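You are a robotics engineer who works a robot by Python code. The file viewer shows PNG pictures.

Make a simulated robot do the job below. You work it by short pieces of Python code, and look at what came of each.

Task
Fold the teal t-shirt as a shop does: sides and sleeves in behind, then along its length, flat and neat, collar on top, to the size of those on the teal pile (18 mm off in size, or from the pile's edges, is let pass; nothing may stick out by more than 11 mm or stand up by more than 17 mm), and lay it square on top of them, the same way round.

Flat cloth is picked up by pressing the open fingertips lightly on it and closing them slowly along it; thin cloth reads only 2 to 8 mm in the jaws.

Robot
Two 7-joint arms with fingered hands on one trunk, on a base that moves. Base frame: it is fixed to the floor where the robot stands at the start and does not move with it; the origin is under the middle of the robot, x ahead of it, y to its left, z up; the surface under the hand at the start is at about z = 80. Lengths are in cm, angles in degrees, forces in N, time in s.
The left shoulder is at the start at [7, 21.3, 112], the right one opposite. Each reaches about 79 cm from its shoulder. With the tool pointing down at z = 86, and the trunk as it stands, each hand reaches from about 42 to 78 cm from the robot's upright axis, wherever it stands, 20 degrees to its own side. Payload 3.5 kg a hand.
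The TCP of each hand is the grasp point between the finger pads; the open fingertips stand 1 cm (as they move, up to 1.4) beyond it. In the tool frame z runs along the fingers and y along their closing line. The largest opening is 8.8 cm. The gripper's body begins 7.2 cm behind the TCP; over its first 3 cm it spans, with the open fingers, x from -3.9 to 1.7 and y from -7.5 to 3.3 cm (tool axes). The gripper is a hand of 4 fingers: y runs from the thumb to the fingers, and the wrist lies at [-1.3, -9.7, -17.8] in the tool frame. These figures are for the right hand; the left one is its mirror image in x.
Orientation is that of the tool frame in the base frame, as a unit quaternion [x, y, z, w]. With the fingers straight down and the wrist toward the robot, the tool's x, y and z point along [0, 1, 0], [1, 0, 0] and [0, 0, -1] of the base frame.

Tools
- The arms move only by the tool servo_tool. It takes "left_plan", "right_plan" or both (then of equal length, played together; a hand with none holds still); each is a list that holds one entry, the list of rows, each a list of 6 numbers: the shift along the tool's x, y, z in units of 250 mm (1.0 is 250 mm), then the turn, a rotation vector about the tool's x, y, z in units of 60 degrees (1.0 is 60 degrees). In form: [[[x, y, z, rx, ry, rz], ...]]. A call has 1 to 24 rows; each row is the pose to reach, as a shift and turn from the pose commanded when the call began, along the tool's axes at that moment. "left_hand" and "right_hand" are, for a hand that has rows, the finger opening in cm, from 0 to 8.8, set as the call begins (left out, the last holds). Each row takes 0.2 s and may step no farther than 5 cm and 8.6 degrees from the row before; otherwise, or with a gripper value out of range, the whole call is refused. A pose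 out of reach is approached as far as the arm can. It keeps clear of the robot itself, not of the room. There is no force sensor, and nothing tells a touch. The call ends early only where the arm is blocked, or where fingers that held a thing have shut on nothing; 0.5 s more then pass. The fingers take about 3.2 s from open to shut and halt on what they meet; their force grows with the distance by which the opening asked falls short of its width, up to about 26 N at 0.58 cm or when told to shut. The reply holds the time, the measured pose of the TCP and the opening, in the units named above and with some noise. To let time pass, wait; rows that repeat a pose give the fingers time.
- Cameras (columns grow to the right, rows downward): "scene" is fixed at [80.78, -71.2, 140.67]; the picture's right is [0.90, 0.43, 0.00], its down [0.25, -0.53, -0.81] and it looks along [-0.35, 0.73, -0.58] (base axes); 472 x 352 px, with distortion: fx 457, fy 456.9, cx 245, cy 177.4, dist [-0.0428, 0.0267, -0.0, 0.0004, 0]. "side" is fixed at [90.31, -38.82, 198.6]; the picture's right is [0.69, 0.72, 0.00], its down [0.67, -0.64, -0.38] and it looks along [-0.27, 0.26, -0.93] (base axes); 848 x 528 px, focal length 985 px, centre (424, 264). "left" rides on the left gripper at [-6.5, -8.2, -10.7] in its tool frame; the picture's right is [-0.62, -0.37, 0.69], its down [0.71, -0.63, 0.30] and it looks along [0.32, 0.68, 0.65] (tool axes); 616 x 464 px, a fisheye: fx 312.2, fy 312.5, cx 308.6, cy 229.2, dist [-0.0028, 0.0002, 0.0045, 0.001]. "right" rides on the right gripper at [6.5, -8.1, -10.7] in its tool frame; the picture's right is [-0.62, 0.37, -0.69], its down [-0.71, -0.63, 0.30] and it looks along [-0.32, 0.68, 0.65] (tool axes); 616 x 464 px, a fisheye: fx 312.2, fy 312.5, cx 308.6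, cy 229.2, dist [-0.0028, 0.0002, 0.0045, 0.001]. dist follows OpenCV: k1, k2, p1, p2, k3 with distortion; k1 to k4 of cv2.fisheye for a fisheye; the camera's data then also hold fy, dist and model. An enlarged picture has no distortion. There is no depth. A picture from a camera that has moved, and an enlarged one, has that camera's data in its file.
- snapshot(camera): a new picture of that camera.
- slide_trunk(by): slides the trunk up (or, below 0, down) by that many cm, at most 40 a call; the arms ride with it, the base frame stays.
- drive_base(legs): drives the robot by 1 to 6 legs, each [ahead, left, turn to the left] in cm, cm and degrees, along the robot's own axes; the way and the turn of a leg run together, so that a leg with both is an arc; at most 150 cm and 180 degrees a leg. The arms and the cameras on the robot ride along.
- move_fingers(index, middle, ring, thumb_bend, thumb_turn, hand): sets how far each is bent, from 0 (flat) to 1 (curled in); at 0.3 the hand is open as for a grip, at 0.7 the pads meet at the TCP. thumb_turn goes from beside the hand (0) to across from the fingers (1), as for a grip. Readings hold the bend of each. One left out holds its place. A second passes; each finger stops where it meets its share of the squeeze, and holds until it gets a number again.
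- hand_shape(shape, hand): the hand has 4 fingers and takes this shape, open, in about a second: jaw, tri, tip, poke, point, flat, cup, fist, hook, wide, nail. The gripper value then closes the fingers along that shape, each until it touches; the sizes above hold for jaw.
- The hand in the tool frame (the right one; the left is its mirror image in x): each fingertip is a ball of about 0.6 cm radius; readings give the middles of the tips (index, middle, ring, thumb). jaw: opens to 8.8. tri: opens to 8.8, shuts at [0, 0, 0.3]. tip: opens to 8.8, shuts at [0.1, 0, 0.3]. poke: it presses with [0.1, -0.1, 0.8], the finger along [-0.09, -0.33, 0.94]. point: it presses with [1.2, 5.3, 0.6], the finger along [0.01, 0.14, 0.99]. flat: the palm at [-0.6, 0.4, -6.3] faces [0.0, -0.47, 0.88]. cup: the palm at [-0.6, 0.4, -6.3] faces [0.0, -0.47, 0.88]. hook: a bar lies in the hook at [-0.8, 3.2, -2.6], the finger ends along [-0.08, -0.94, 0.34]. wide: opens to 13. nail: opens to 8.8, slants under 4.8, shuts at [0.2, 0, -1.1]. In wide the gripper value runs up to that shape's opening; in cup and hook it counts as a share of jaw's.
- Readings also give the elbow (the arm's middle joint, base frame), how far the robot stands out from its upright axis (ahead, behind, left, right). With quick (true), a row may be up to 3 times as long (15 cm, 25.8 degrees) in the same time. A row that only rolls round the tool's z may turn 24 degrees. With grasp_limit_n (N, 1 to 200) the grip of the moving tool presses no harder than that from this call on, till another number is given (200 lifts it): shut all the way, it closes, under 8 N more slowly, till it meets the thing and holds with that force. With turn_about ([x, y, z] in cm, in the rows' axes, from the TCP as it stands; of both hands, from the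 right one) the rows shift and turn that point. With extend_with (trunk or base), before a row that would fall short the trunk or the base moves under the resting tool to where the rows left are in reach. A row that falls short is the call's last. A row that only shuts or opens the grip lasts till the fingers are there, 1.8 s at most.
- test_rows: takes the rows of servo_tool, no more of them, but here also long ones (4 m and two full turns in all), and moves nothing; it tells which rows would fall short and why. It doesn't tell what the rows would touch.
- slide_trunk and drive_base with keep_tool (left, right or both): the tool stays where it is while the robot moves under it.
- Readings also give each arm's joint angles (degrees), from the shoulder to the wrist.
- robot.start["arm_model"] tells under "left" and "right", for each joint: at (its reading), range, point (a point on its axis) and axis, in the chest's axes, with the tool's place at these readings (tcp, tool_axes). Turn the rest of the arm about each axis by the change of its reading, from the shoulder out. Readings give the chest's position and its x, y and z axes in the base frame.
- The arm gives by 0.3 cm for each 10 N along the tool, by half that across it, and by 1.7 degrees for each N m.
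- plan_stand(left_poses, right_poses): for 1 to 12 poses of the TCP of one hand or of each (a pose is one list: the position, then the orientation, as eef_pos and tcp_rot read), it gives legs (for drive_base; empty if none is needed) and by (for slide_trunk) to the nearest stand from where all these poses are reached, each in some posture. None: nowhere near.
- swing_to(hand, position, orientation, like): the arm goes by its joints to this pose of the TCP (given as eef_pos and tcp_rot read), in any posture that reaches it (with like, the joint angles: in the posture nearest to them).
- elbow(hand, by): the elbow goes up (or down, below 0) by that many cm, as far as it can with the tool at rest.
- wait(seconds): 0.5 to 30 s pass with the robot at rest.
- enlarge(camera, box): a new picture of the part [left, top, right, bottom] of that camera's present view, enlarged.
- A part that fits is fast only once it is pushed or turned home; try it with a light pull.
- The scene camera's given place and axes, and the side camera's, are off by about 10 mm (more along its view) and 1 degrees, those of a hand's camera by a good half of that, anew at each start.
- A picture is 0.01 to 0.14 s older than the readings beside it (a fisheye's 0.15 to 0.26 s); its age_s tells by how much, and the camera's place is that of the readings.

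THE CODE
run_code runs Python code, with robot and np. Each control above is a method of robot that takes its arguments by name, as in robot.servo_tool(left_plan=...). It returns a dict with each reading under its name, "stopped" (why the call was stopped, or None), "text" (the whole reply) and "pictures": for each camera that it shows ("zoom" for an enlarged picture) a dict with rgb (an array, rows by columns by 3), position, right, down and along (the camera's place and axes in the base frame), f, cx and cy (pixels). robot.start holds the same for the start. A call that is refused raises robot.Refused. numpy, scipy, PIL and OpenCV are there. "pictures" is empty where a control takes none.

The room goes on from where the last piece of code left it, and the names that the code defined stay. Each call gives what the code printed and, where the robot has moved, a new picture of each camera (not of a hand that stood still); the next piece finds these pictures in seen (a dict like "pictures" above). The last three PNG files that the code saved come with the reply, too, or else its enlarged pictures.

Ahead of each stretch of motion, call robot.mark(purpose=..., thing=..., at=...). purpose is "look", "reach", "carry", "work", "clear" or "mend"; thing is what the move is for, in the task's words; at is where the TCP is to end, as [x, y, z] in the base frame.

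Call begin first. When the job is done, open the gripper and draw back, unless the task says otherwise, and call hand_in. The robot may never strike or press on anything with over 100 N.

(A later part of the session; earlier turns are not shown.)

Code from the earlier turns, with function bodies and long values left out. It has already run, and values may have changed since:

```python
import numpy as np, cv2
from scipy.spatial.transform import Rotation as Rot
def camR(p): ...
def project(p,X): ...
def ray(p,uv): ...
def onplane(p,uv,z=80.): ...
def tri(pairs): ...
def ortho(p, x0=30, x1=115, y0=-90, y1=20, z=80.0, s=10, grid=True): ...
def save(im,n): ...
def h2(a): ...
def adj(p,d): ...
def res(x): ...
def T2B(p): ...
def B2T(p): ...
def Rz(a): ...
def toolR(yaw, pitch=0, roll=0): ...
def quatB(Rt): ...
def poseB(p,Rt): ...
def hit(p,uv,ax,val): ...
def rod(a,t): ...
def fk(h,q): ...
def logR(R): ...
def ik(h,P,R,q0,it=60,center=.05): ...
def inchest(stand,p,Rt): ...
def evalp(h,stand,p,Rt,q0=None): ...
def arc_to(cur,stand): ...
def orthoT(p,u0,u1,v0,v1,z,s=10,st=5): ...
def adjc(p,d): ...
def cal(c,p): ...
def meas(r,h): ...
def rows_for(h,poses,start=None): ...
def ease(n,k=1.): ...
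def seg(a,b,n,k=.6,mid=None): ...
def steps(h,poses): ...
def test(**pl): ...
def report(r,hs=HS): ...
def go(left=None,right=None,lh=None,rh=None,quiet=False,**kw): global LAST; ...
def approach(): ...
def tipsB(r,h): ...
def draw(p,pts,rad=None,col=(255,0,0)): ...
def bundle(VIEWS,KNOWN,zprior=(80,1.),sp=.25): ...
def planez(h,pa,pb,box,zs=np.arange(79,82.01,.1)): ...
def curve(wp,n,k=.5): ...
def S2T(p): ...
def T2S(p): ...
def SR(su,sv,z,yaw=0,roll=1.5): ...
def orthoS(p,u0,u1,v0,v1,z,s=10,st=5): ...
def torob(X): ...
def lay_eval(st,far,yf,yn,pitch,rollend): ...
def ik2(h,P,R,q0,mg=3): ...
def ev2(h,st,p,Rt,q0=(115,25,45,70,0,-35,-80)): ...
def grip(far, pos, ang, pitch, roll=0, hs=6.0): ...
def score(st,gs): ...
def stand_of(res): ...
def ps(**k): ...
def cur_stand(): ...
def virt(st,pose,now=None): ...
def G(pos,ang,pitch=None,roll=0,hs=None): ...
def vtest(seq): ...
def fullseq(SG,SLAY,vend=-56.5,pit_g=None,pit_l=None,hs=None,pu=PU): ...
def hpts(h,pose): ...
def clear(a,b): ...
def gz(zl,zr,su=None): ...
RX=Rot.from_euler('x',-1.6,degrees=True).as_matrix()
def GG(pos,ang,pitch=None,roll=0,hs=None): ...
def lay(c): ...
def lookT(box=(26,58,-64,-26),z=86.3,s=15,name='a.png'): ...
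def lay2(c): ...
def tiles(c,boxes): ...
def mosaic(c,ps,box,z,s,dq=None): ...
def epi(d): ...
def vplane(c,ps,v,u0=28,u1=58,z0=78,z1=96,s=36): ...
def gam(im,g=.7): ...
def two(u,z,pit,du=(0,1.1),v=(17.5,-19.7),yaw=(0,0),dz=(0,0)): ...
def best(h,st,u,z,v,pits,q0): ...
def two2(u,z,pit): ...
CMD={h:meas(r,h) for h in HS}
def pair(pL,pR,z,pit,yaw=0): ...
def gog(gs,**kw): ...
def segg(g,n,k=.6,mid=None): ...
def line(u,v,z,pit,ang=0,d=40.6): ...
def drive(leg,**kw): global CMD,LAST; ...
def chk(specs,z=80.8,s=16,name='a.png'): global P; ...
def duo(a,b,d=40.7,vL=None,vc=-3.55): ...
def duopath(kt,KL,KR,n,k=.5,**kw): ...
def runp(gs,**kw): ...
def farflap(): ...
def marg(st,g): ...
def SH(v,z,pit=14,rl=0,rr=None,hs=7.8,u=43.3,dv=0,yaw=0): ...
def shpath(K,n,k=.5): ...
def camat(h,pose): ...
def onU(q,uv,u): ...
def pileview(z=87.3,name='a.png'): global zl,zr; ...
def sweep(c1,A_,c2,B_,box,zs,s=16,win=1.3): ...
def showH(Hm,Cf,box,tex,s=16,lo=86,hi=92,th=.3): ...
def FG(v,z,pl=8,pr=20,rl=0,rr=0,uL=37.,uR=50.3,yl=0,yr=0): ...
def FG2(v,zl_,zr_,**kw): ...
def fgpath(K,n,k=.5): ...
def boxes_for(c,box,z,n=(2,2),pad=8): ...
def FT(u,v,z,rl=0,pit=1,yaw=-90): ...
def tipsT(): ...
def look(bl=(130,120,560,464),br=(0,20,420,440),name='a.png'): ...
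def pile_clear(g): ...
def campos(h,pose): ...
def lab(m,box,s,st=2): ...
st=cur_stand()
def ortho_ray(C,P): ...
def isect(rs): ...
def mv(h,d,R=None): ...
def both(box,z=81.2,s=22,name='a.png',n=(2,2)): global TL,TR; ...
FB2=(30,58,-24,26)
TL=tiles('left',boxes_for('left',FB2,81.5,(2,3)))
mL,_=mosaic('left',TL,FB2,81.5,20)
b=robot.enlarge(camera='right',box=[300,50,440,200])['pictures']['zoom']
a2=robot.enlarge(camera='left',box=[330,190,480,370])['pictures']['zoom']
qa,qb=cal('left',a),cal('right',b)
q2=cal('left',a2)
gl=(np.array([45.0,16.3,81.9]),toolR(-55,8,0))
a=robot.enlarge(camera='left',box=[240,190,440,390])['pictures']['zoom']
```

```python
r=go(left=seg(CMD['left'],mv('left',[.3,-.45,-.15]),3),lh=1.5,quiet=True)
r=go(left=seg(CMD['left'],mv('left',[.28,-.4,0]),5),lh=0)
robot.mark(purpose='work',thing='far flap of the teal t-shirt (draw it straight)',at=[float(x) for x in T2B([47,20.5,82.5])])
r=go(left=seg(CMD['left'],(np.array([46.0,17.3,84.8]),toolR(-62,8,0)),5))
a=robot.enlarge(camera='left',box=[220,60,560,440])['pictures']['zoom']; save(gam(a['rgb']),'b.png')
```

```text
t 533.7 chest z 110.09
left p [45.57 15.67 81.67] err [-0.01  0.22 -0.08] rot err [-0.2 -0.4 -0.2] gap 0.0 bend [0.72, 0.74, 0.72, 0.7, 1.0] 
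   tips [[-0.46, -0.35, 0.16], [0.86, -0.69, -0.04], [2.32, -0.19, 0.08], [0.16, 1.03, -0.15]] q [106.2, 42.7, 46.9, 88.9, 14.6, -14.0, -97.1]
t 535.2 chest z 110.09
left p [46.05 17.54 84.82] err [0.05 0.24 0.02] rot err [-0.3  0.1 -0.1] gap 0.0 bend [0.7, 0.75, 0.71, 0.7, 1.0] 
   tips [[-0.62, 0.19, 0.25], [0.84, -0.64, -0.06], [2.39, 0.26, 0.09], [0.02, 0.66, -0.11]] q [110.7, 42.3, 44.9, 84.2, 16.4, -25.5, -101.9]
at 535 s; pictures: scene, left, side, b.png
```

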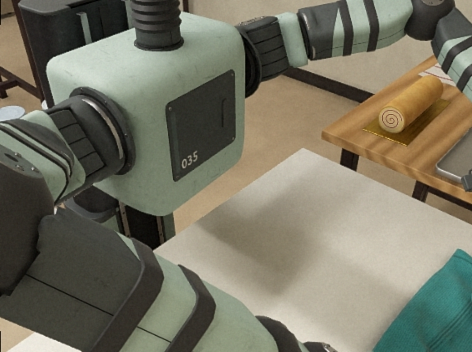

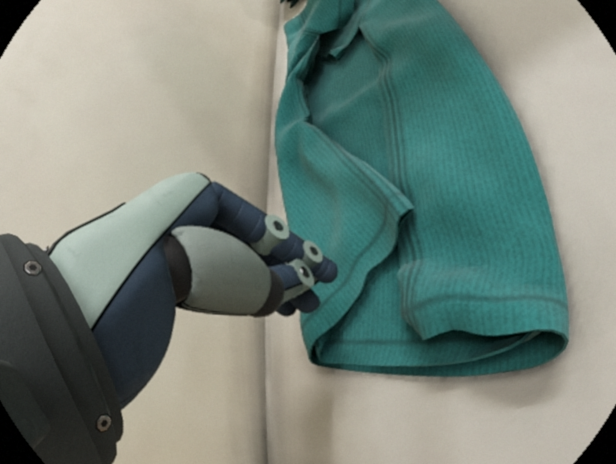

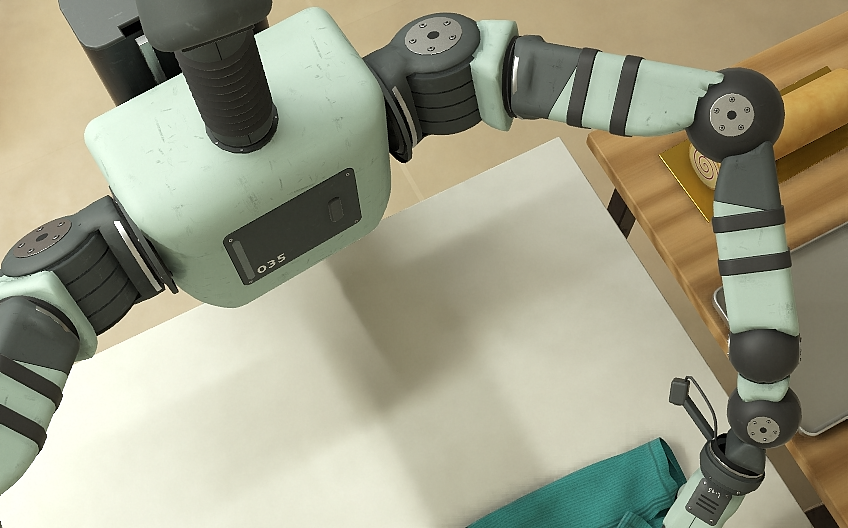

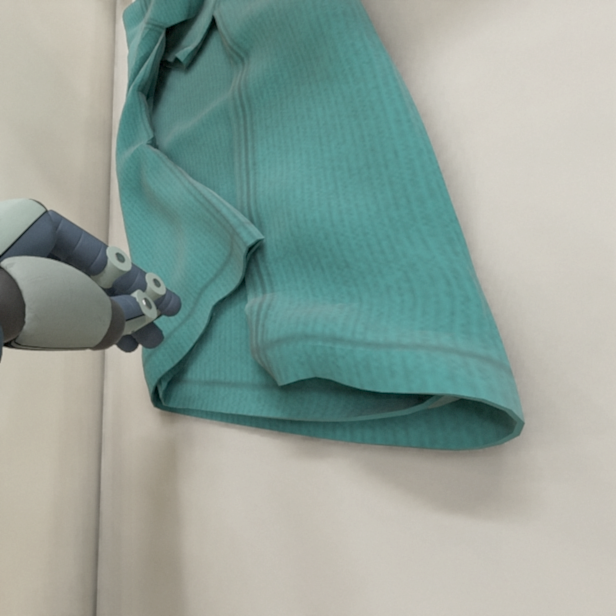

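```python
Rl=toolR(-55,6,0)@Rot.from_euler('x',-8,degrees=True).as_matrix()
gl=(np.array([45.35,16.05,81.55]),Rl)
robot.mark(purpose='mend',thing='hem corner of the far flap of the teal t-shirt',at=[float(x) for x in T2B(gl[0])])
r=go(left=seg(CMD['left'],(np.array([45.4,16.2,84.0]),Rl),5),lh=3.0,quiet=True)
r=go(left=seg(CMD['left'],gl,4))
print(B2T(tipsB(r,'left')).round(2))
a=robot.enlarge(camera='left',box=[240,190,440,390])['pictures']['zoom']; save(gam(a['rgb']),'b.png')
```

```text
t 538.3 chest z 110.2
left p [45.39 16.32 81.67] err [0.04 0.27 0.12] rot err [ 0.2 -0.4  0.2] gap 3.04 bend [0.56, 0.56, 0.56, 0.55, 1.0] 
   tips [[-0.52, 2.14, 0.46], [0.92, 2.1, 0.29], [2.3, 2.11, 0.15], [0.08, -2.12, 0.17]] q [102.4, 47.5, 49.0, 88.2, 8.9, -17.3, -99.9]
[[46.24 14.23 81.6 ]
 [47.35 15.11 81.89]
 [48.45 15.92 82.16]
 [44.32 18.06 81.09]]
at 538 s; pictures: scene, left, side, b.png
```

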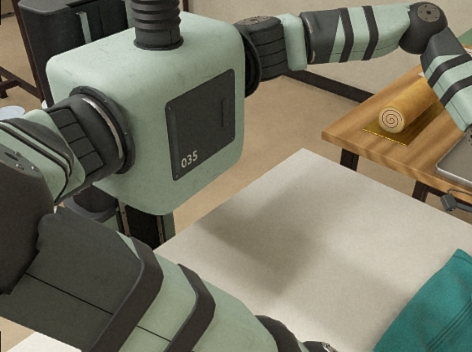

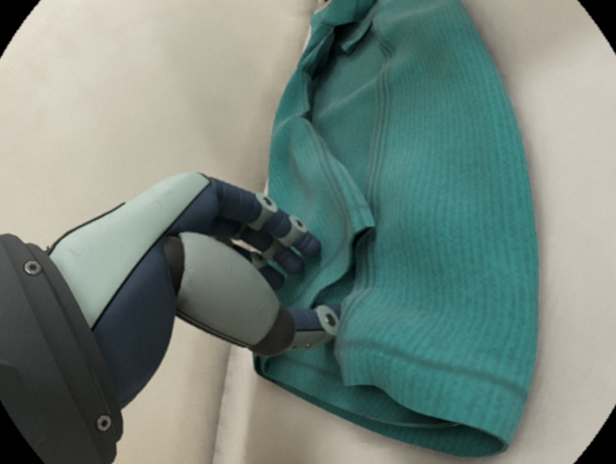

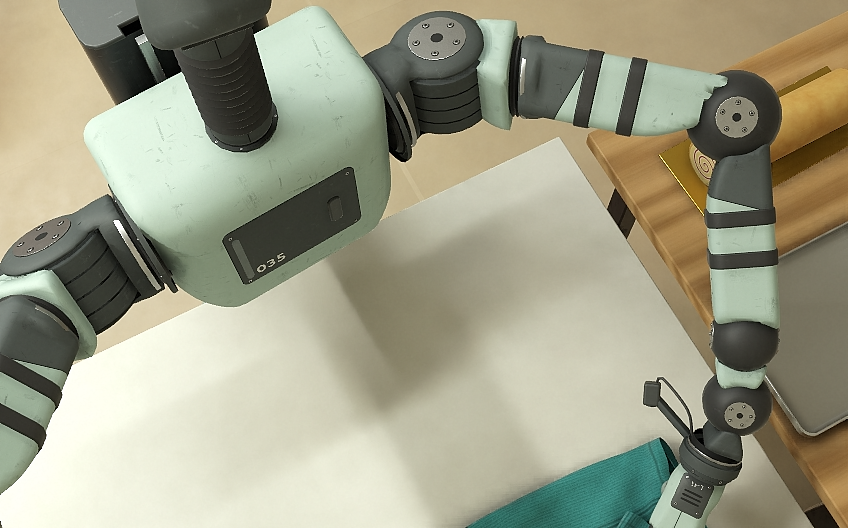

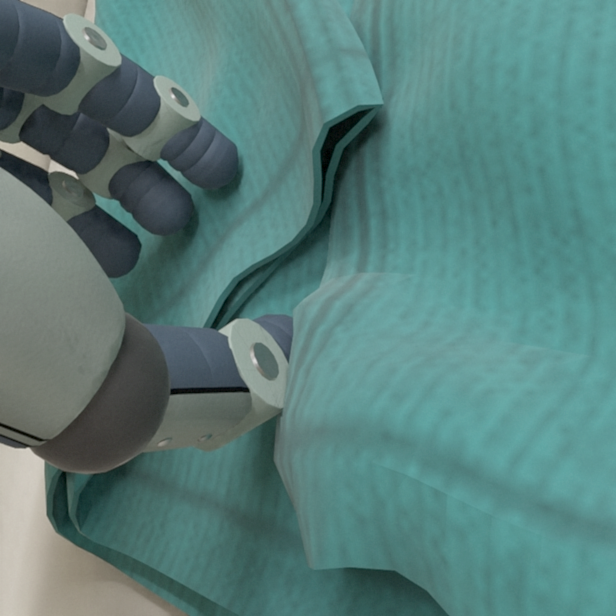

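```python
r=go(left=seg(CMD['left'],mv('left',[.25,-.36,.1]),3),lh=1.6); print(B2T(tipsB(r,'left')).round(2))
r=go(left=seg(CMD['left'],mv('left',[.2,-.3,-.15]),5),lh=0); print(B2T(tipsB(r,'left')).round(2))
robot.mark(purpose='work',thing='far flap of the teal t-shirt (draw it straight)',at=[float(x) for x in T2B([47,20.5,82.5])])
r=go(left=seg(CMD['left'],(np.array([46.0,16.8,84.5]),toolR(-60,8,0)),5))
a=robot.enlarge(camera='left',box=[220,60,560,440])['pictures']['zoom']; save(gam(a['rgb']),'b.png')
```

```text
t 539.4 chest z 110.19
left p [45.58 15.96 81.68] err [-0.02  0.27  0.03] rot err [ 0.2 -0.3  0.1] gap 1.26 bend [0.71, 0.68, 0.67, 0.65, 1.0] 
   tips [[-0.62, 0.72, 0.26], [0.88, 0.98, 0.08], [2.31, 1.04, 0.07], [-0.04, -0.01, -0.1]] q [102.3, 46.9, 49.2, 88.0, 8.9, -17.1, -99.5]
[[45.52 14.99 81.51]
 [46.85 15.66 81.88]
 [48.05 16.43 82.03]
 [45.53 15.95 81.77]]
t 541.4 chest z 110.19
left p [45.86 15.7  81.51] err [0.06 0.31 0.01] rot err [ 0.1 -0.3  0.2] gap 0.04 bend [0.7, 0.68, 0.71, 0.74, 1.0] 
   tips [[-0.65, 0.52, 0.27], [0.89, 0.72, 0.39], [2.43, 0.03, 0.11], [0.08, 0.52, -0.29]] q [101.8, 46.1, 49.4, 87.3, 8.6, -16.9, -99.2]
[[45.67 14.88 81.29]
 [47.05 15.59 81.35]
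 [47.87 17.07 81.63]
 [46.15 15.36 81.9 ]]
t 543.0 chest z 110.19
left p [45.96 17.05 84.5 ] err [-0.04  0.25  0.  ] rot err [-0.1 -0.3  0. ] gap 0.0 bend [0.73, 0.63, 0.72, 0.78, 1.0] 
   tips [[-0.37, -0.31, -0.04], [0.58, 1.04, 0.57], [2.38, 0.07, 0.07], [0.31, 0.97, -0.49]] q [110.0, 42.8, 46.1, 85.9, 16.9, -22.2, -100.6]
at 543 s; pictures: scene, left, side, b.png
```

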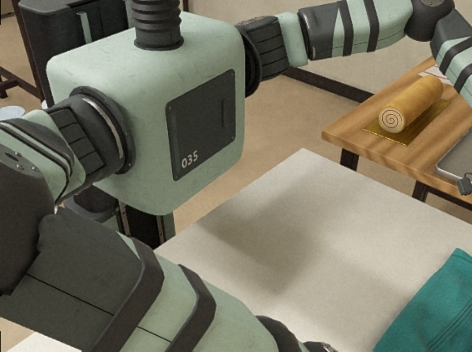

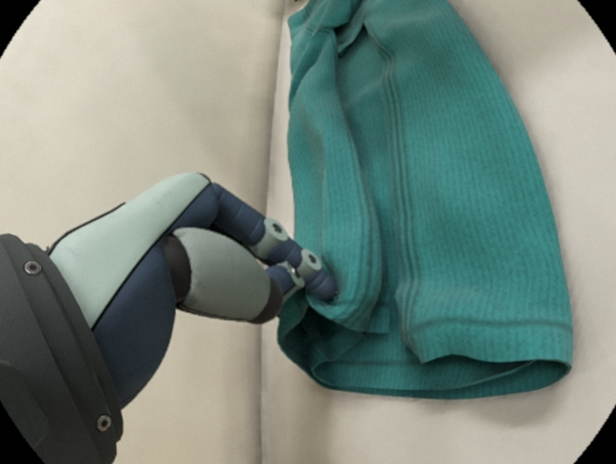

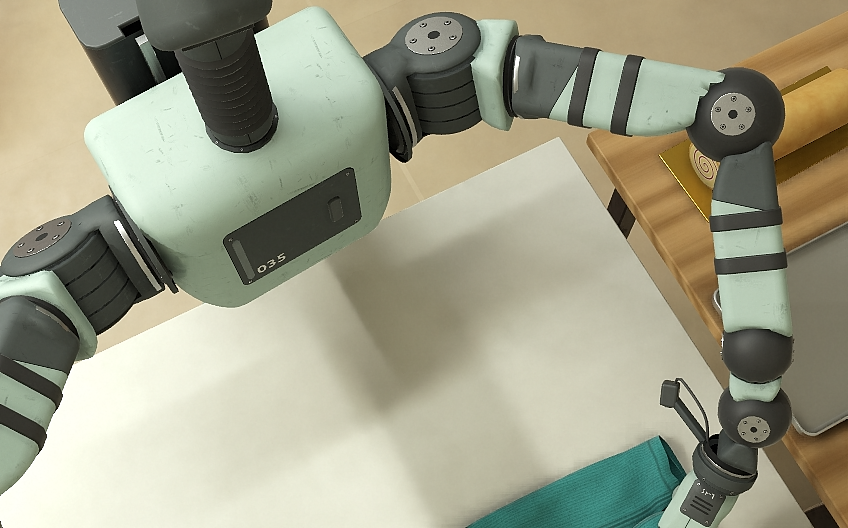

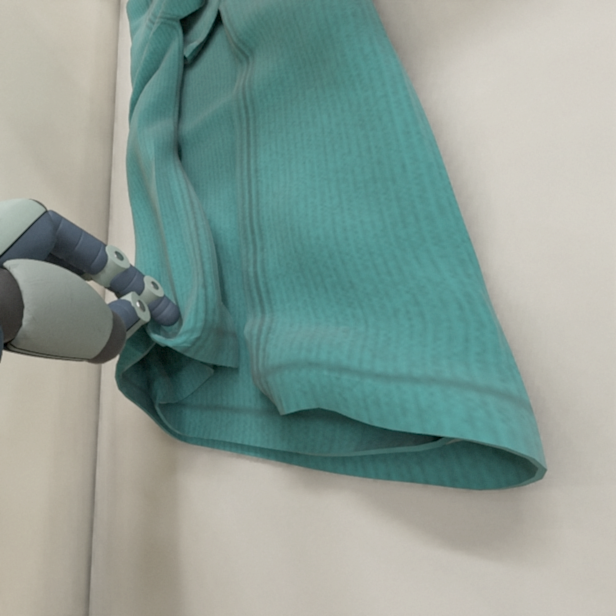

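```python
a=robot.enlarge(camera='left',box=[265,260,425,420])['pictures']['zoom']; save(gam(a['rgb'],.6),'b.png')
b=robot.enlarge(camera='right',box=[330,80,460,210])['pictures']['zoom']; save(gam(b['rgb'],.6),'c.png')
TL=tiles('left',boxes_for('left',FB2,81.5,(2,3))); mL,_=mosaic('left',TL,FB2,81.5,20); save(lab(mL,FB2,20),'a.png')
```

```text
at 544 s; pictures: b.png, c.png, a.png
```

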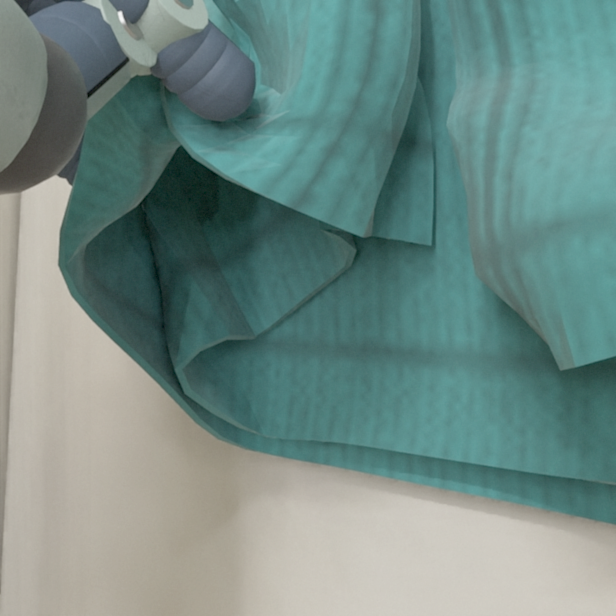

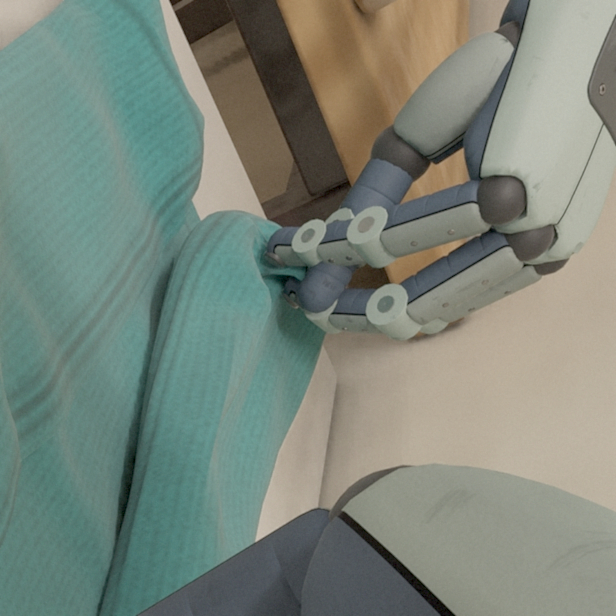

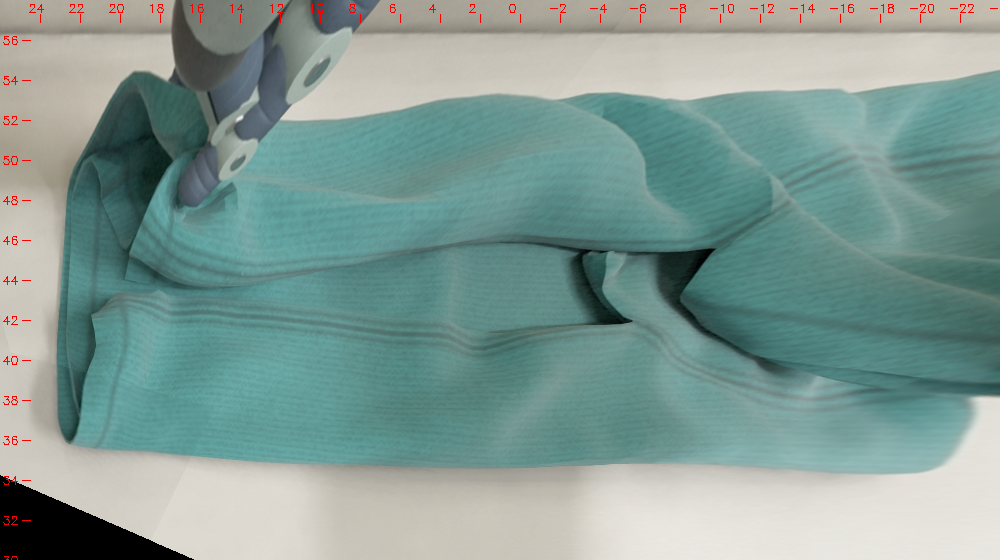

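```python
g={'left':(np.array([47.5,20.4,82.9]),toolR(-82,8,0)),'right':(np.array([37.9,-16.2,83.1]),toolR(86,8,0)@RX)}
r=runp(segg(g,8,mid={'left':(47,19.8,85),'right':(37.7,-16.5,85)}))
TL=tiles('left',boxes_for('left',FB2,81.5,(2,3))); mL,_=mosaic('left',TL,FB2,81.5,20); save(lab(mL,FB2,20),'a.png')
_=look(bl=(260,0,560,400),br=(80,40,440,464),name='b.png')
```

```text
[0.7 3.6] [0.5 0. ]
t 545.7 chest z 110.18
left p [47.58 20.61 82.85] err [ 0.08  0.21 -0.05] rot err [-0.1 -0.1  0.1] gap 0.0 bend [0.74, 0.72, 0.72, 0.82, 1.0] 
   tips [[-0.38, -0.63, -0.18], [0.9, 0.25, 0.14], [2.4, -0.07, 0.11], [0.18, 1.41, -0.63]] q [104.8, 33.7, 39.2, 62.8, 11.3, -49.7, -117.5]
right p [ 37.96 -15.97  83.11] err [0.06 0.23 0.01] rot err [-0.1  0.1 -0. ] gap 0.0 bend [0.7, 0.7, 0.72, 0.69, 1.0] 
   tips [[0.41, 0.25, 0.41], [-0.49, 0.42, 0.24], [-2.32, -0.12, -0.02], [0.13, -0.83, 0.2]] q [124.1, 33.8, 24.1, 110.6, -1.2, -12.8, -98.7]
at 546 s; pictures: scene, right, left, side, a.png, b.png
```

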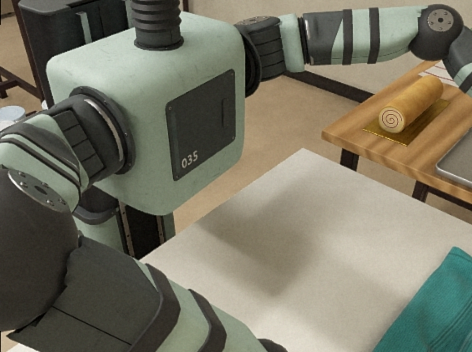

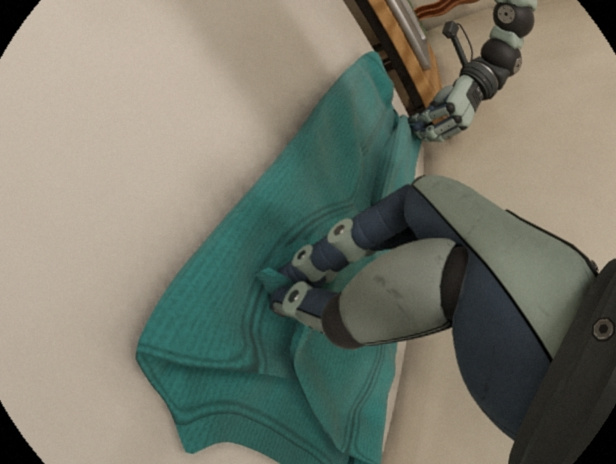

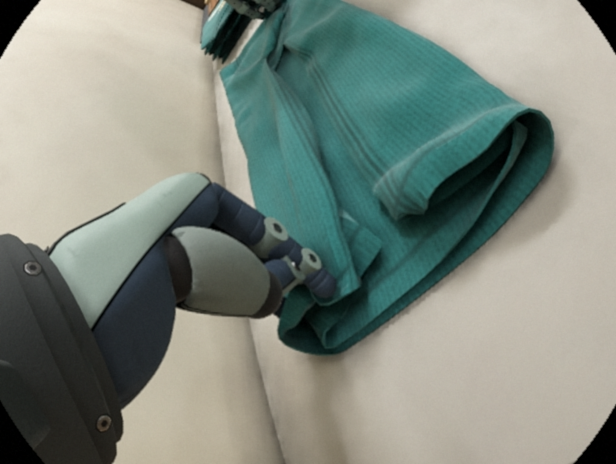

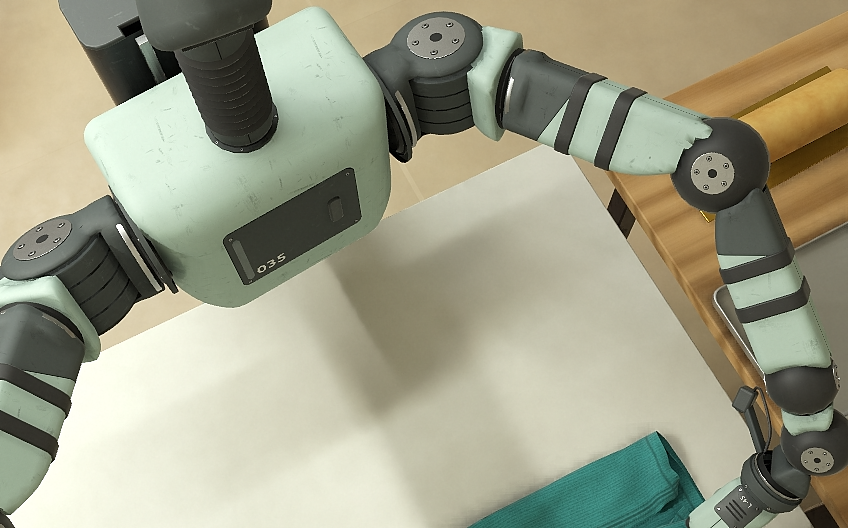

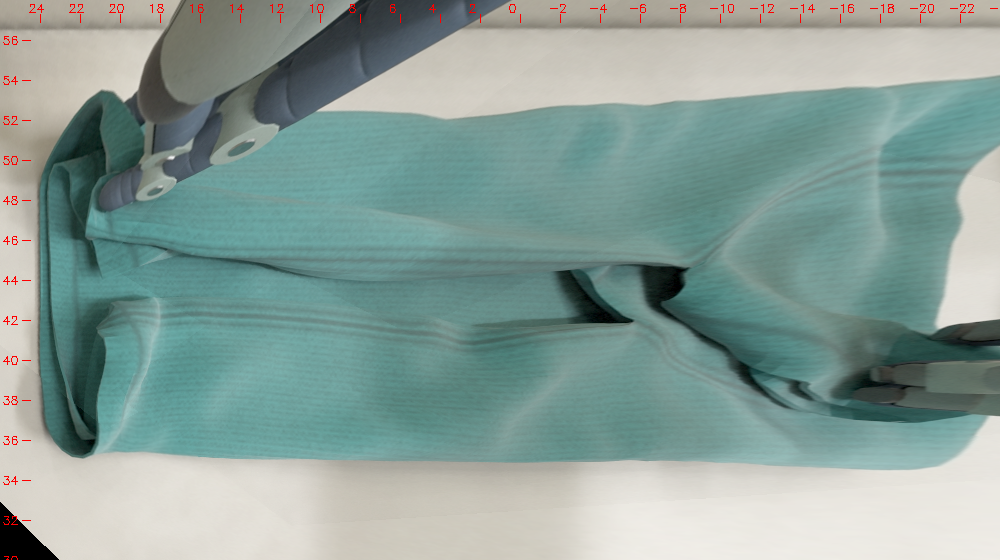

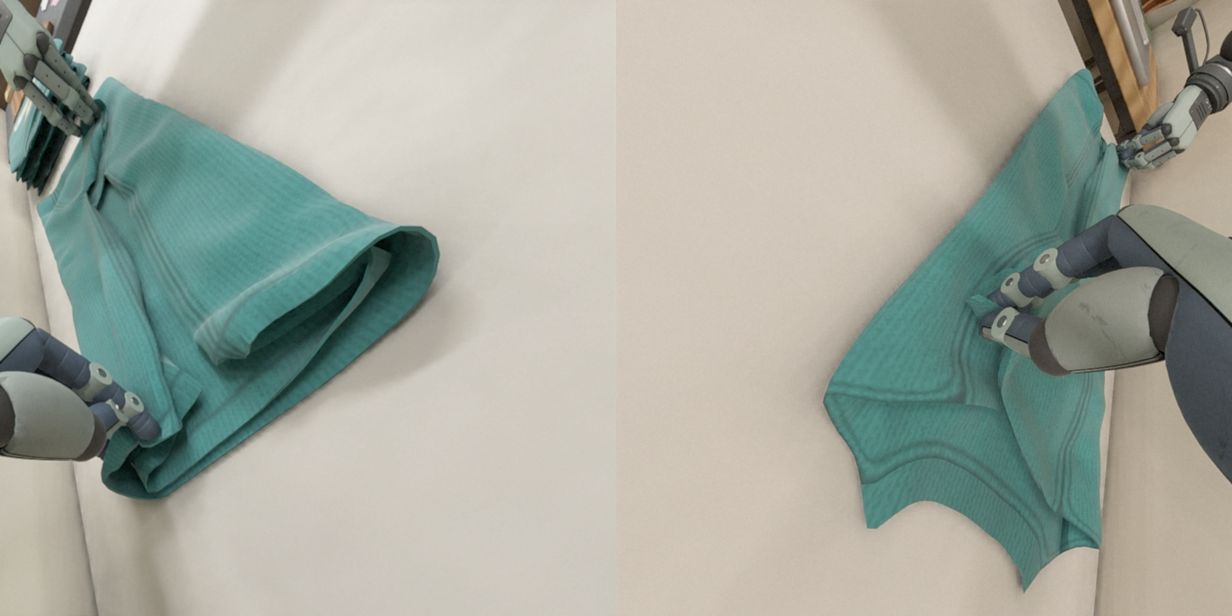

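```python
both((29,57,-27,0),z=81.5)
b=robot.enlarge(camera='right',box=[250,300,420,464])['pictures']['zoom']; save(gam(b['rgb'],.6),'b.png')
a=robot.enlarge(camera='left',box=[205,0,335,130])['pictures']['zoom']; save(gam(a['rgb'],.7),'c.png')
print(B2T(cal('right',b)['position']).round(1))
```

```text
[ 29.7 -23.6  92.4]
at 546 s; pictures: a.png, b.png, c.png
```

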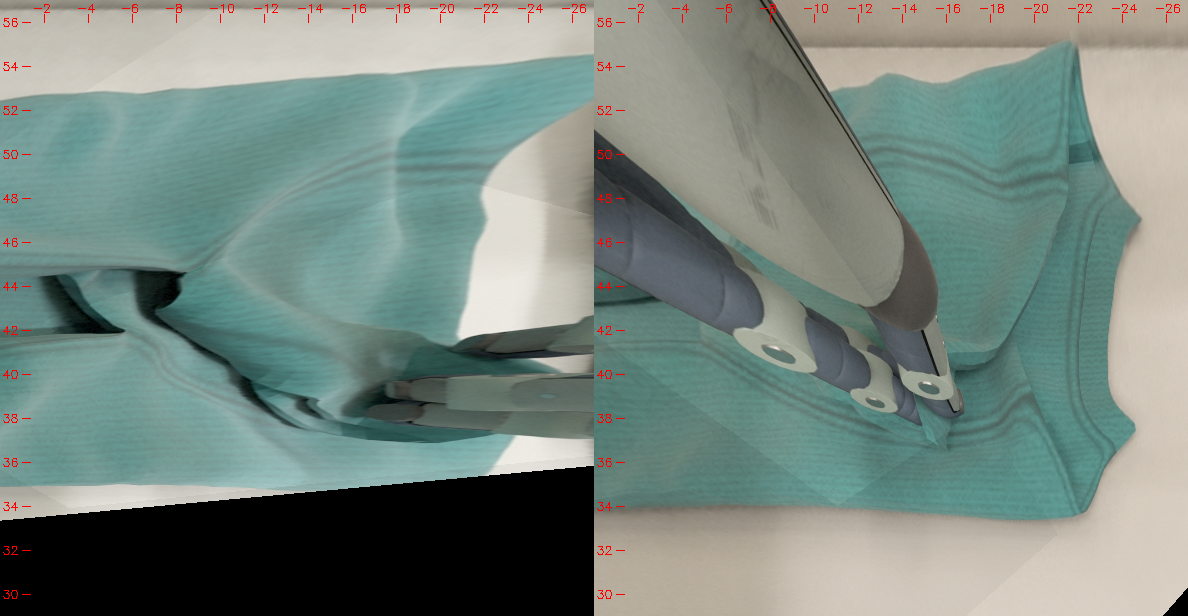

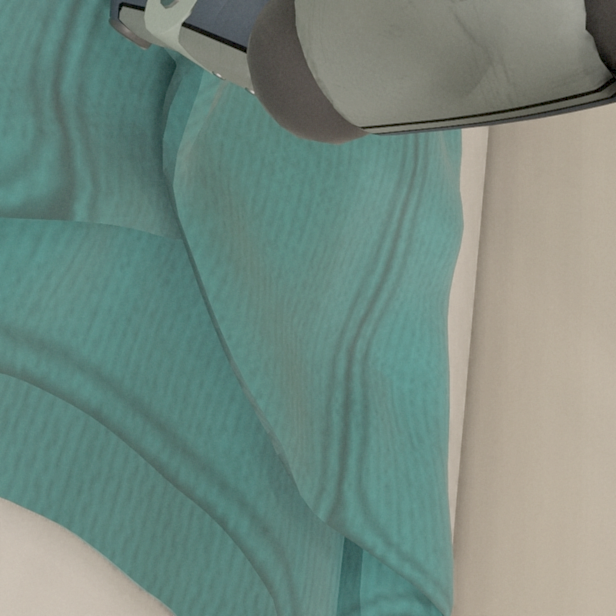

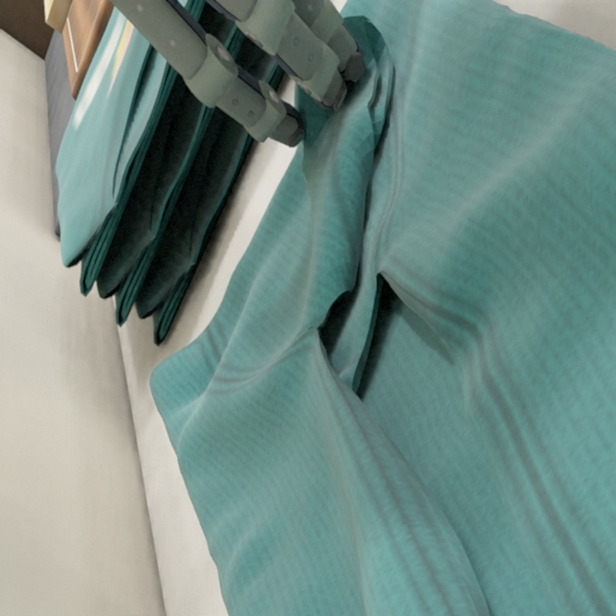

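```python
robot.mark(purpose='clear',thing='far flap and sleeve of the teal t-shirt',at=[float(x) for x in T2B([38.2,-17,84])])
g={'left':(np.array([47.5,21.2,83.6]),toolR(-82,8,0)),'right':(np.array([38.1,-16.9,83.6]),toolR(86,8,0)@RX)}
r=gog(segg(g,6),lh=3.2,rh=3.2,quiet=True)
g={'left':(np.array([37.5,18.5,95.]),toolR(-85,8,0)),'right':(np.array([49.5,-13,97.]),toolR(85,10,0)@RX)}
robot.mark(purpose='reach',thing='hem of the teal t-shirt',at=[float(x) for x in T2B(g['left'][0])])
r=runp(segg(g,10,mid={'left':(46,22,91),'right':(39,-17.5,92)}))
FB=(28,58,-28,26)
TR3=tiles('right',boxes_for('right',FB,81.5,(2,3))); mR3,_=mosaic('right',TR3,FB,81.5,20); save(lab(mR3,FB,20),'a.png')
TL3=tiles('left',boxes_for('left',FB,81.5,(2,3))); mL3,_=mosaic('left',TL3,FB,81.5,20); save(lab(mL3,FB,20),'b.png')
```

```text
[2.1 0.4] [2.5 0.3]
t 550.7 chest z 110.28
left p [37.5  18.82 94.95] err [ 0.    0.32 -0.05] rot err [-0.3 -0.1  0.1] gap 3.21 bend [0.56, 0.56, 0.55, 0.56, 1.0] 
   tips [[-0.48, 2.25, 0.35], [0.92, 2.13, 0.33], [2.25, 2.37, -0.05], [-0.01, -2.12, 0.18]] q [135.1, 48.1, 35.8, 97.6, 26.5, -44.0, -117.1]
right p [ 49.59 -12.82  96.97] err [ 0.09  0.18 -0.03] rot err [-0.2  0.  -0.1] gap 3.36 bend [0.55, 0.56, 0.56, 0.54, 1.0] 
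   tips [[0.45, 2.16, 0.28], [-0.91, 2.19, 0.29], [-2.27, 2.23, -0.02], [0.02, -2.36, 0.22]] q [128.9, 23.3, 32.0, 81.9, 1.9, -38.0, -85.6]
at 551 s; pictures: scene, right, left, side, a.png, b.png
```

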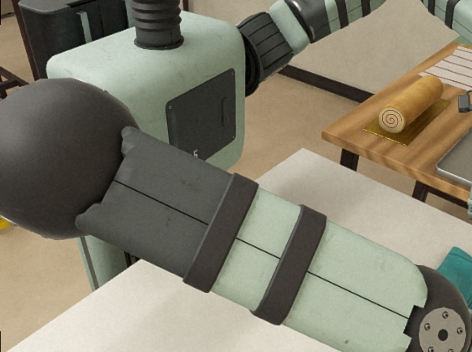

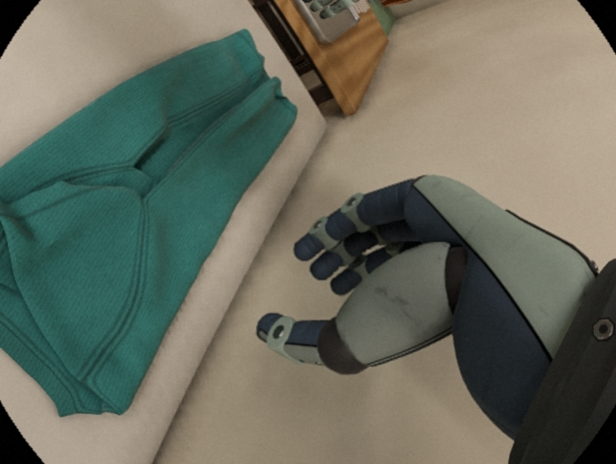

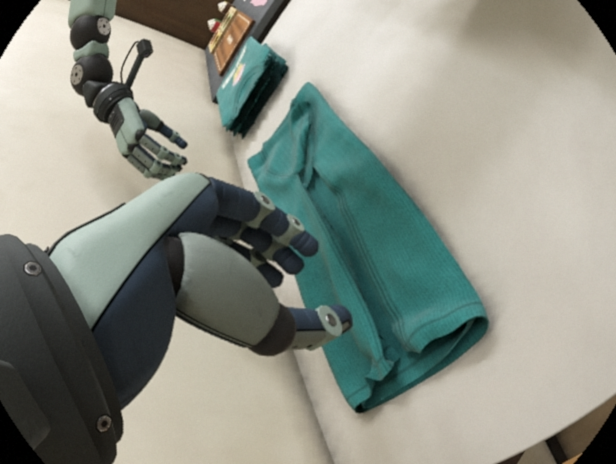

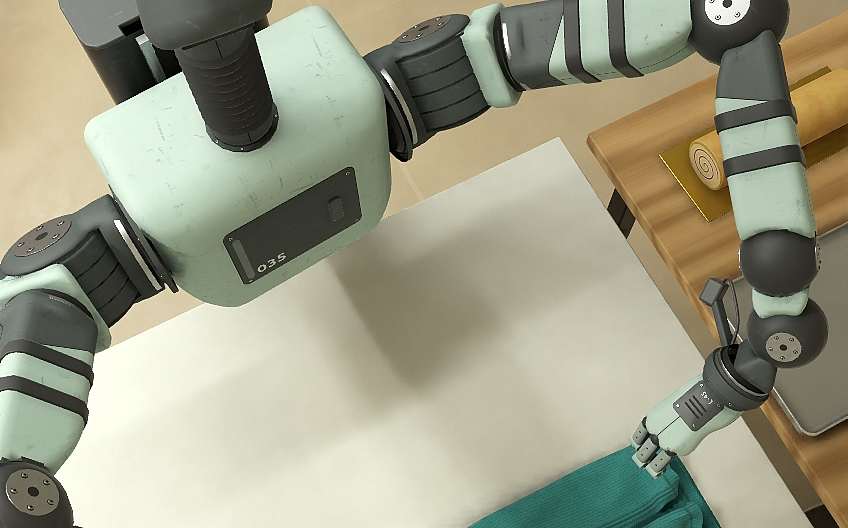

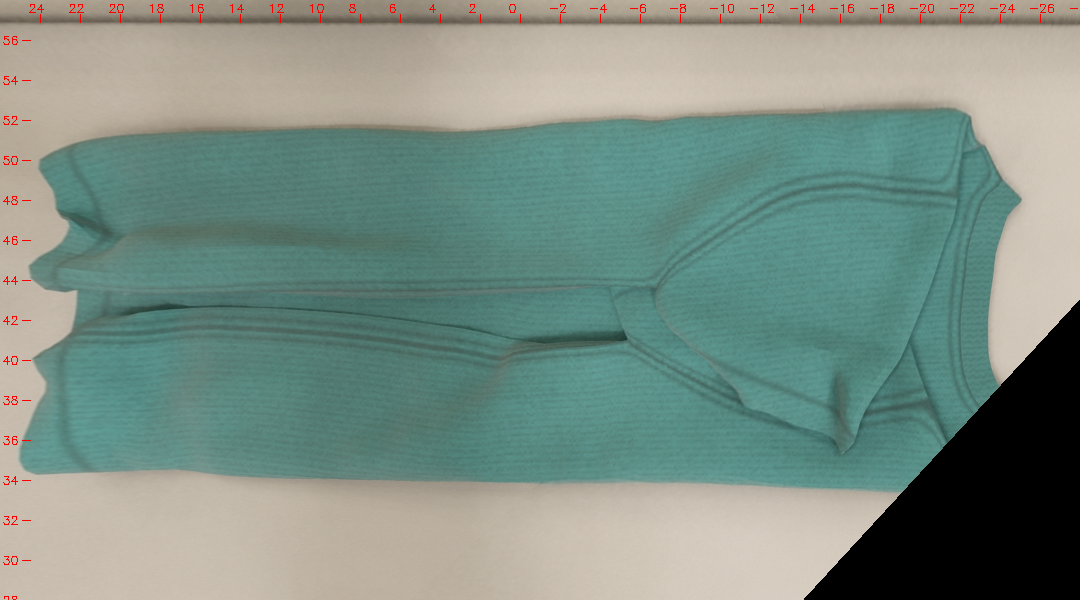

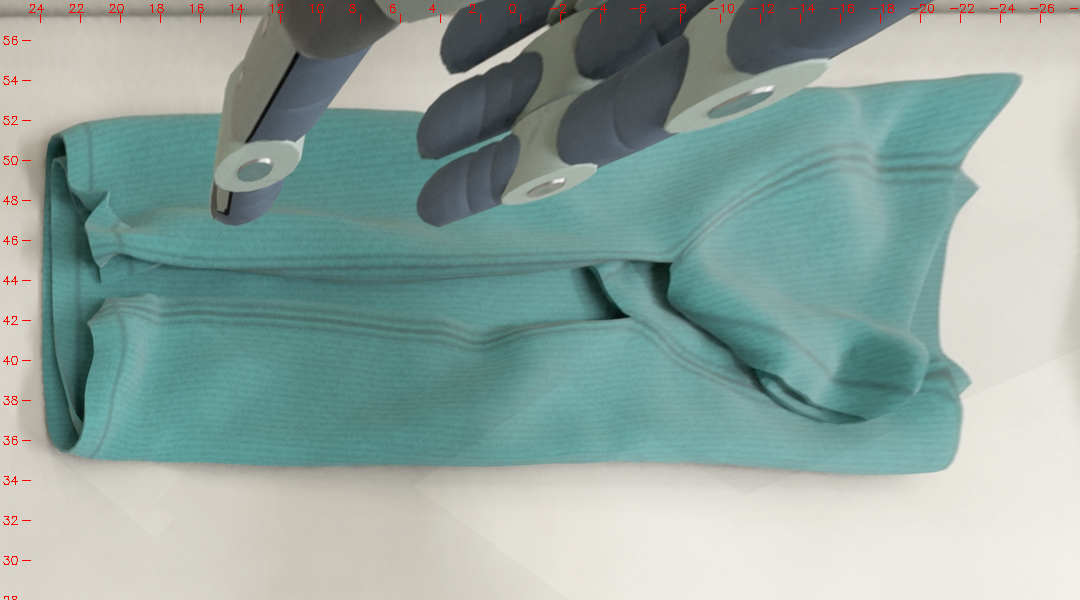

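```python
b=robot.enlarge(camera='right',box=[10,120,190,300])['pictures']['zoom']; save(gam(b['rgb'],.6),'b.png')
a=robot.enlarge(camera='left',box=[270,100,360,200])['pictures']['zoom']; save(gam(a['rgb'],.65),'a.png')
c=robot.enlarge(camera='left',box=[340,290,500,430])['pictures']['zoom']; save(gam(c['rgb'],.65),'c.png')
```

```text
at 551 s; pictures: b.png, a.png, c.png
```

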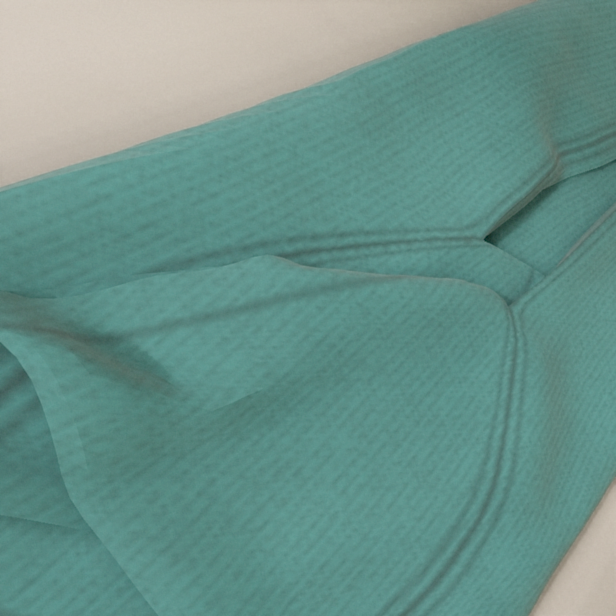

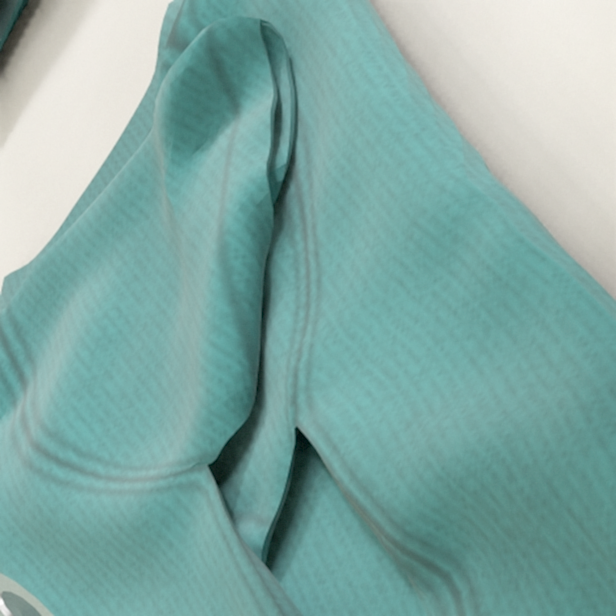

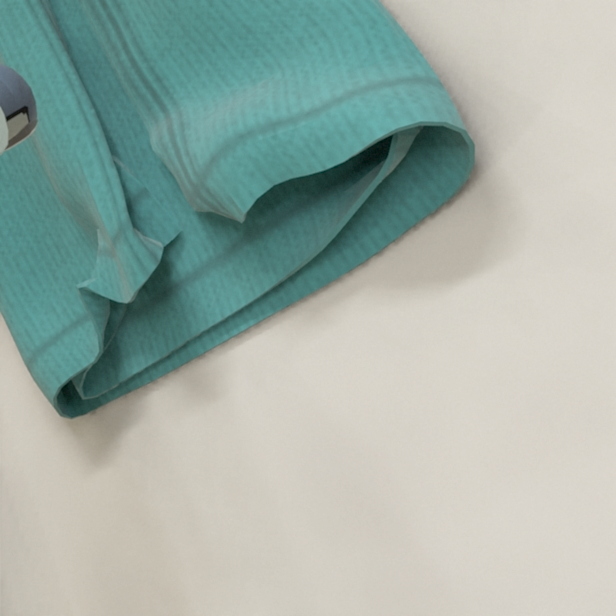

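```python
TRs=tiles('right',boxes_for('right',(33,50,-20,-3),82,(2,2)))
gl=(np.array([37.2,-11.8,88.]),toolR(-26,14,0)); L=seg(CMD['left'],gl,16,mid=(34,-2,95)); print([round(clear(x,CMD['right']),1) for x in L],marg(st,{'left':gl,'right':CMD['right']}))
print(clear((np.array([38.5,-13,87.]),toolR(-26,14,0)),CMD['right']))
t=robot.test_rows(left_plan=[rows_for('left',L)]); print([l for l in t['text'].split('\n') if 'fingertips' not in l])
```

```text
[21.9, 20.6, 18.9, 17.1, 15.2, 13.3, 11.6, 10.1, 9.0, 8.3, 7.9, 7.6, 7.5, 7.5, 7.6, 7.7] [np.float64(24.78271618300162), np.float64(48.810177610564665)]
7.530323692628456
['every row is in reach']
at 551 s; pictures: scene, side, 962_zoom.png, 963_zoom.png, 964_zoom.png
```

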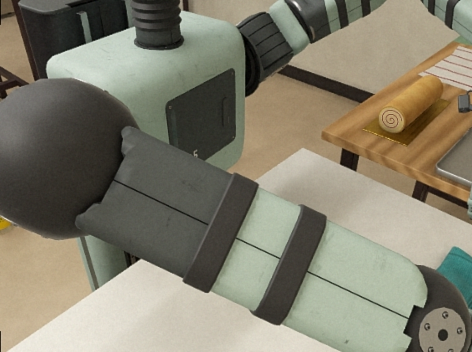

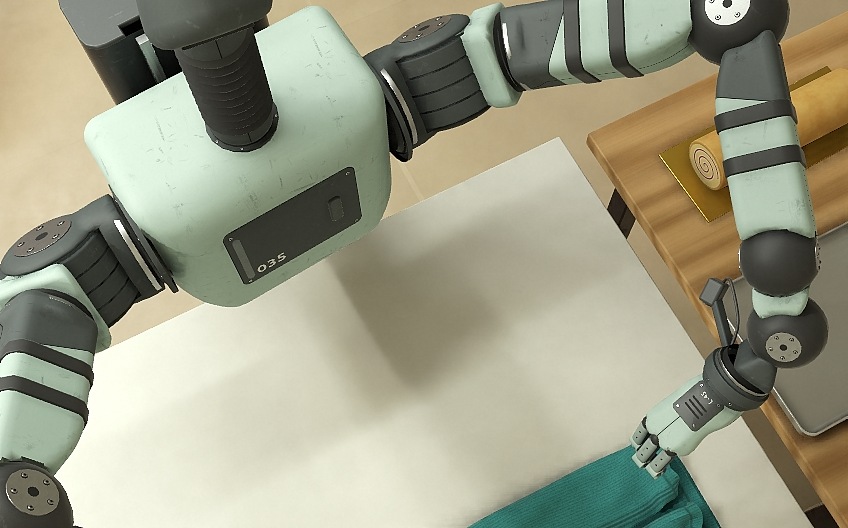

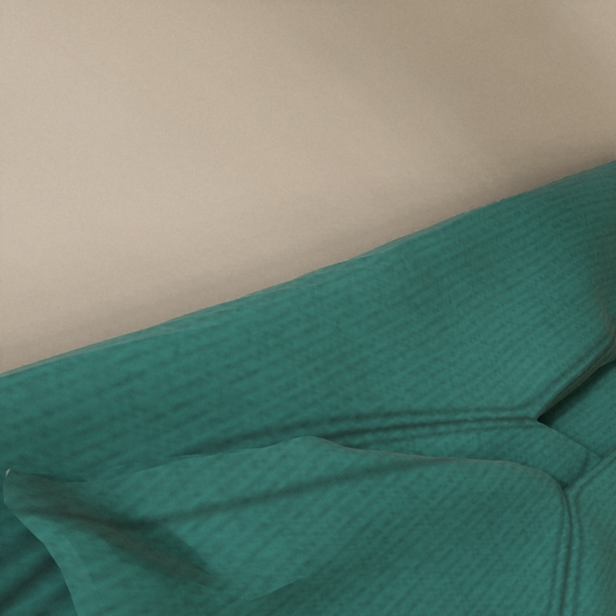

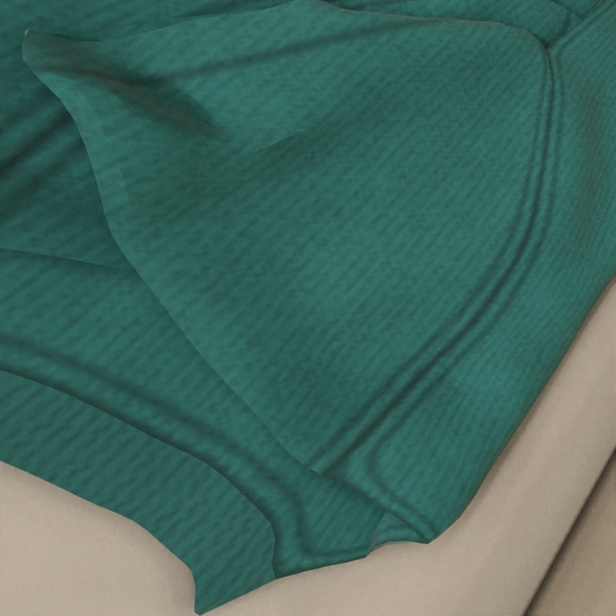

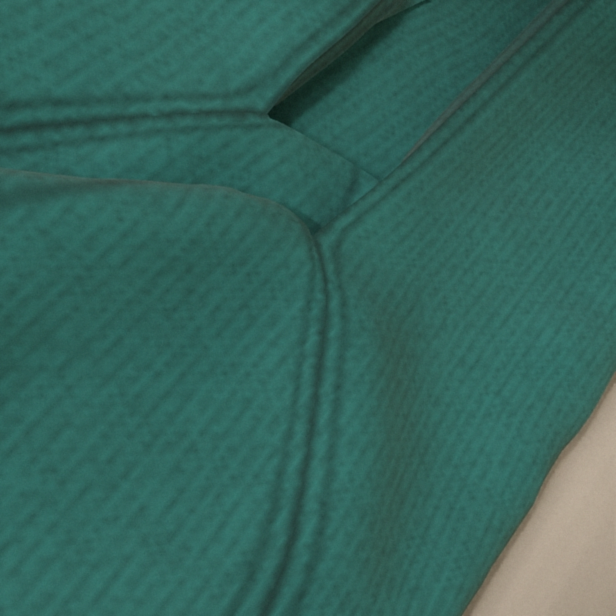

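```python
robot.mark(purpose='mend',thing='cuff of the far sleeve of the teal t-shirt',at=[float(x) for x in T2B([37.8,-12.5,82.8])])
r=go(left=L,lh=2.8)
bx=(33,50,-20,-3)
TLs=tiles('left',boxes_for('left',bx,82,(2,2)))
zs=np.arange(80.5,85.01,.15); sc=sweep('left',TLs,'right',TRs,bx,zs,s=24,win=1.2); Hm=zs[sc.argmax(0)]; Cf=sc.max(0)
tex,_=mosaic('left',TLs,bx,82.3,24); save(showH(Hm,Cf,bx,tex,s=24,lo=80.5,hi=85,th=.15),'a.png')
a=robot.enlarge(camera='left',box=[290,130,490,370])['pictures']['zoom']; save(gam(a['rgb'],.65),'b.png')
```

```text
t 555.0 chest z 110.24
left p [ 37.23 -11.58  87.99] err [ 0.03  0.22 -0.01] rot err [-0.  -0.   0.1] gap 2.73 bend [0.57, 0.57, 0.57, 0.58, 1.0] 
   tips [[-0.51, 1.99, 0.37], [0.91, 1.95, 0.27], [2.34, 2.05, 0.03], [0.03, -2.13, 0.28]] q [118.8, -2.1, 59.2, 112.3, 47.5, 34.4, -11.8]
at 555 s; pictures: scene, left, side, a.png, b.png
```

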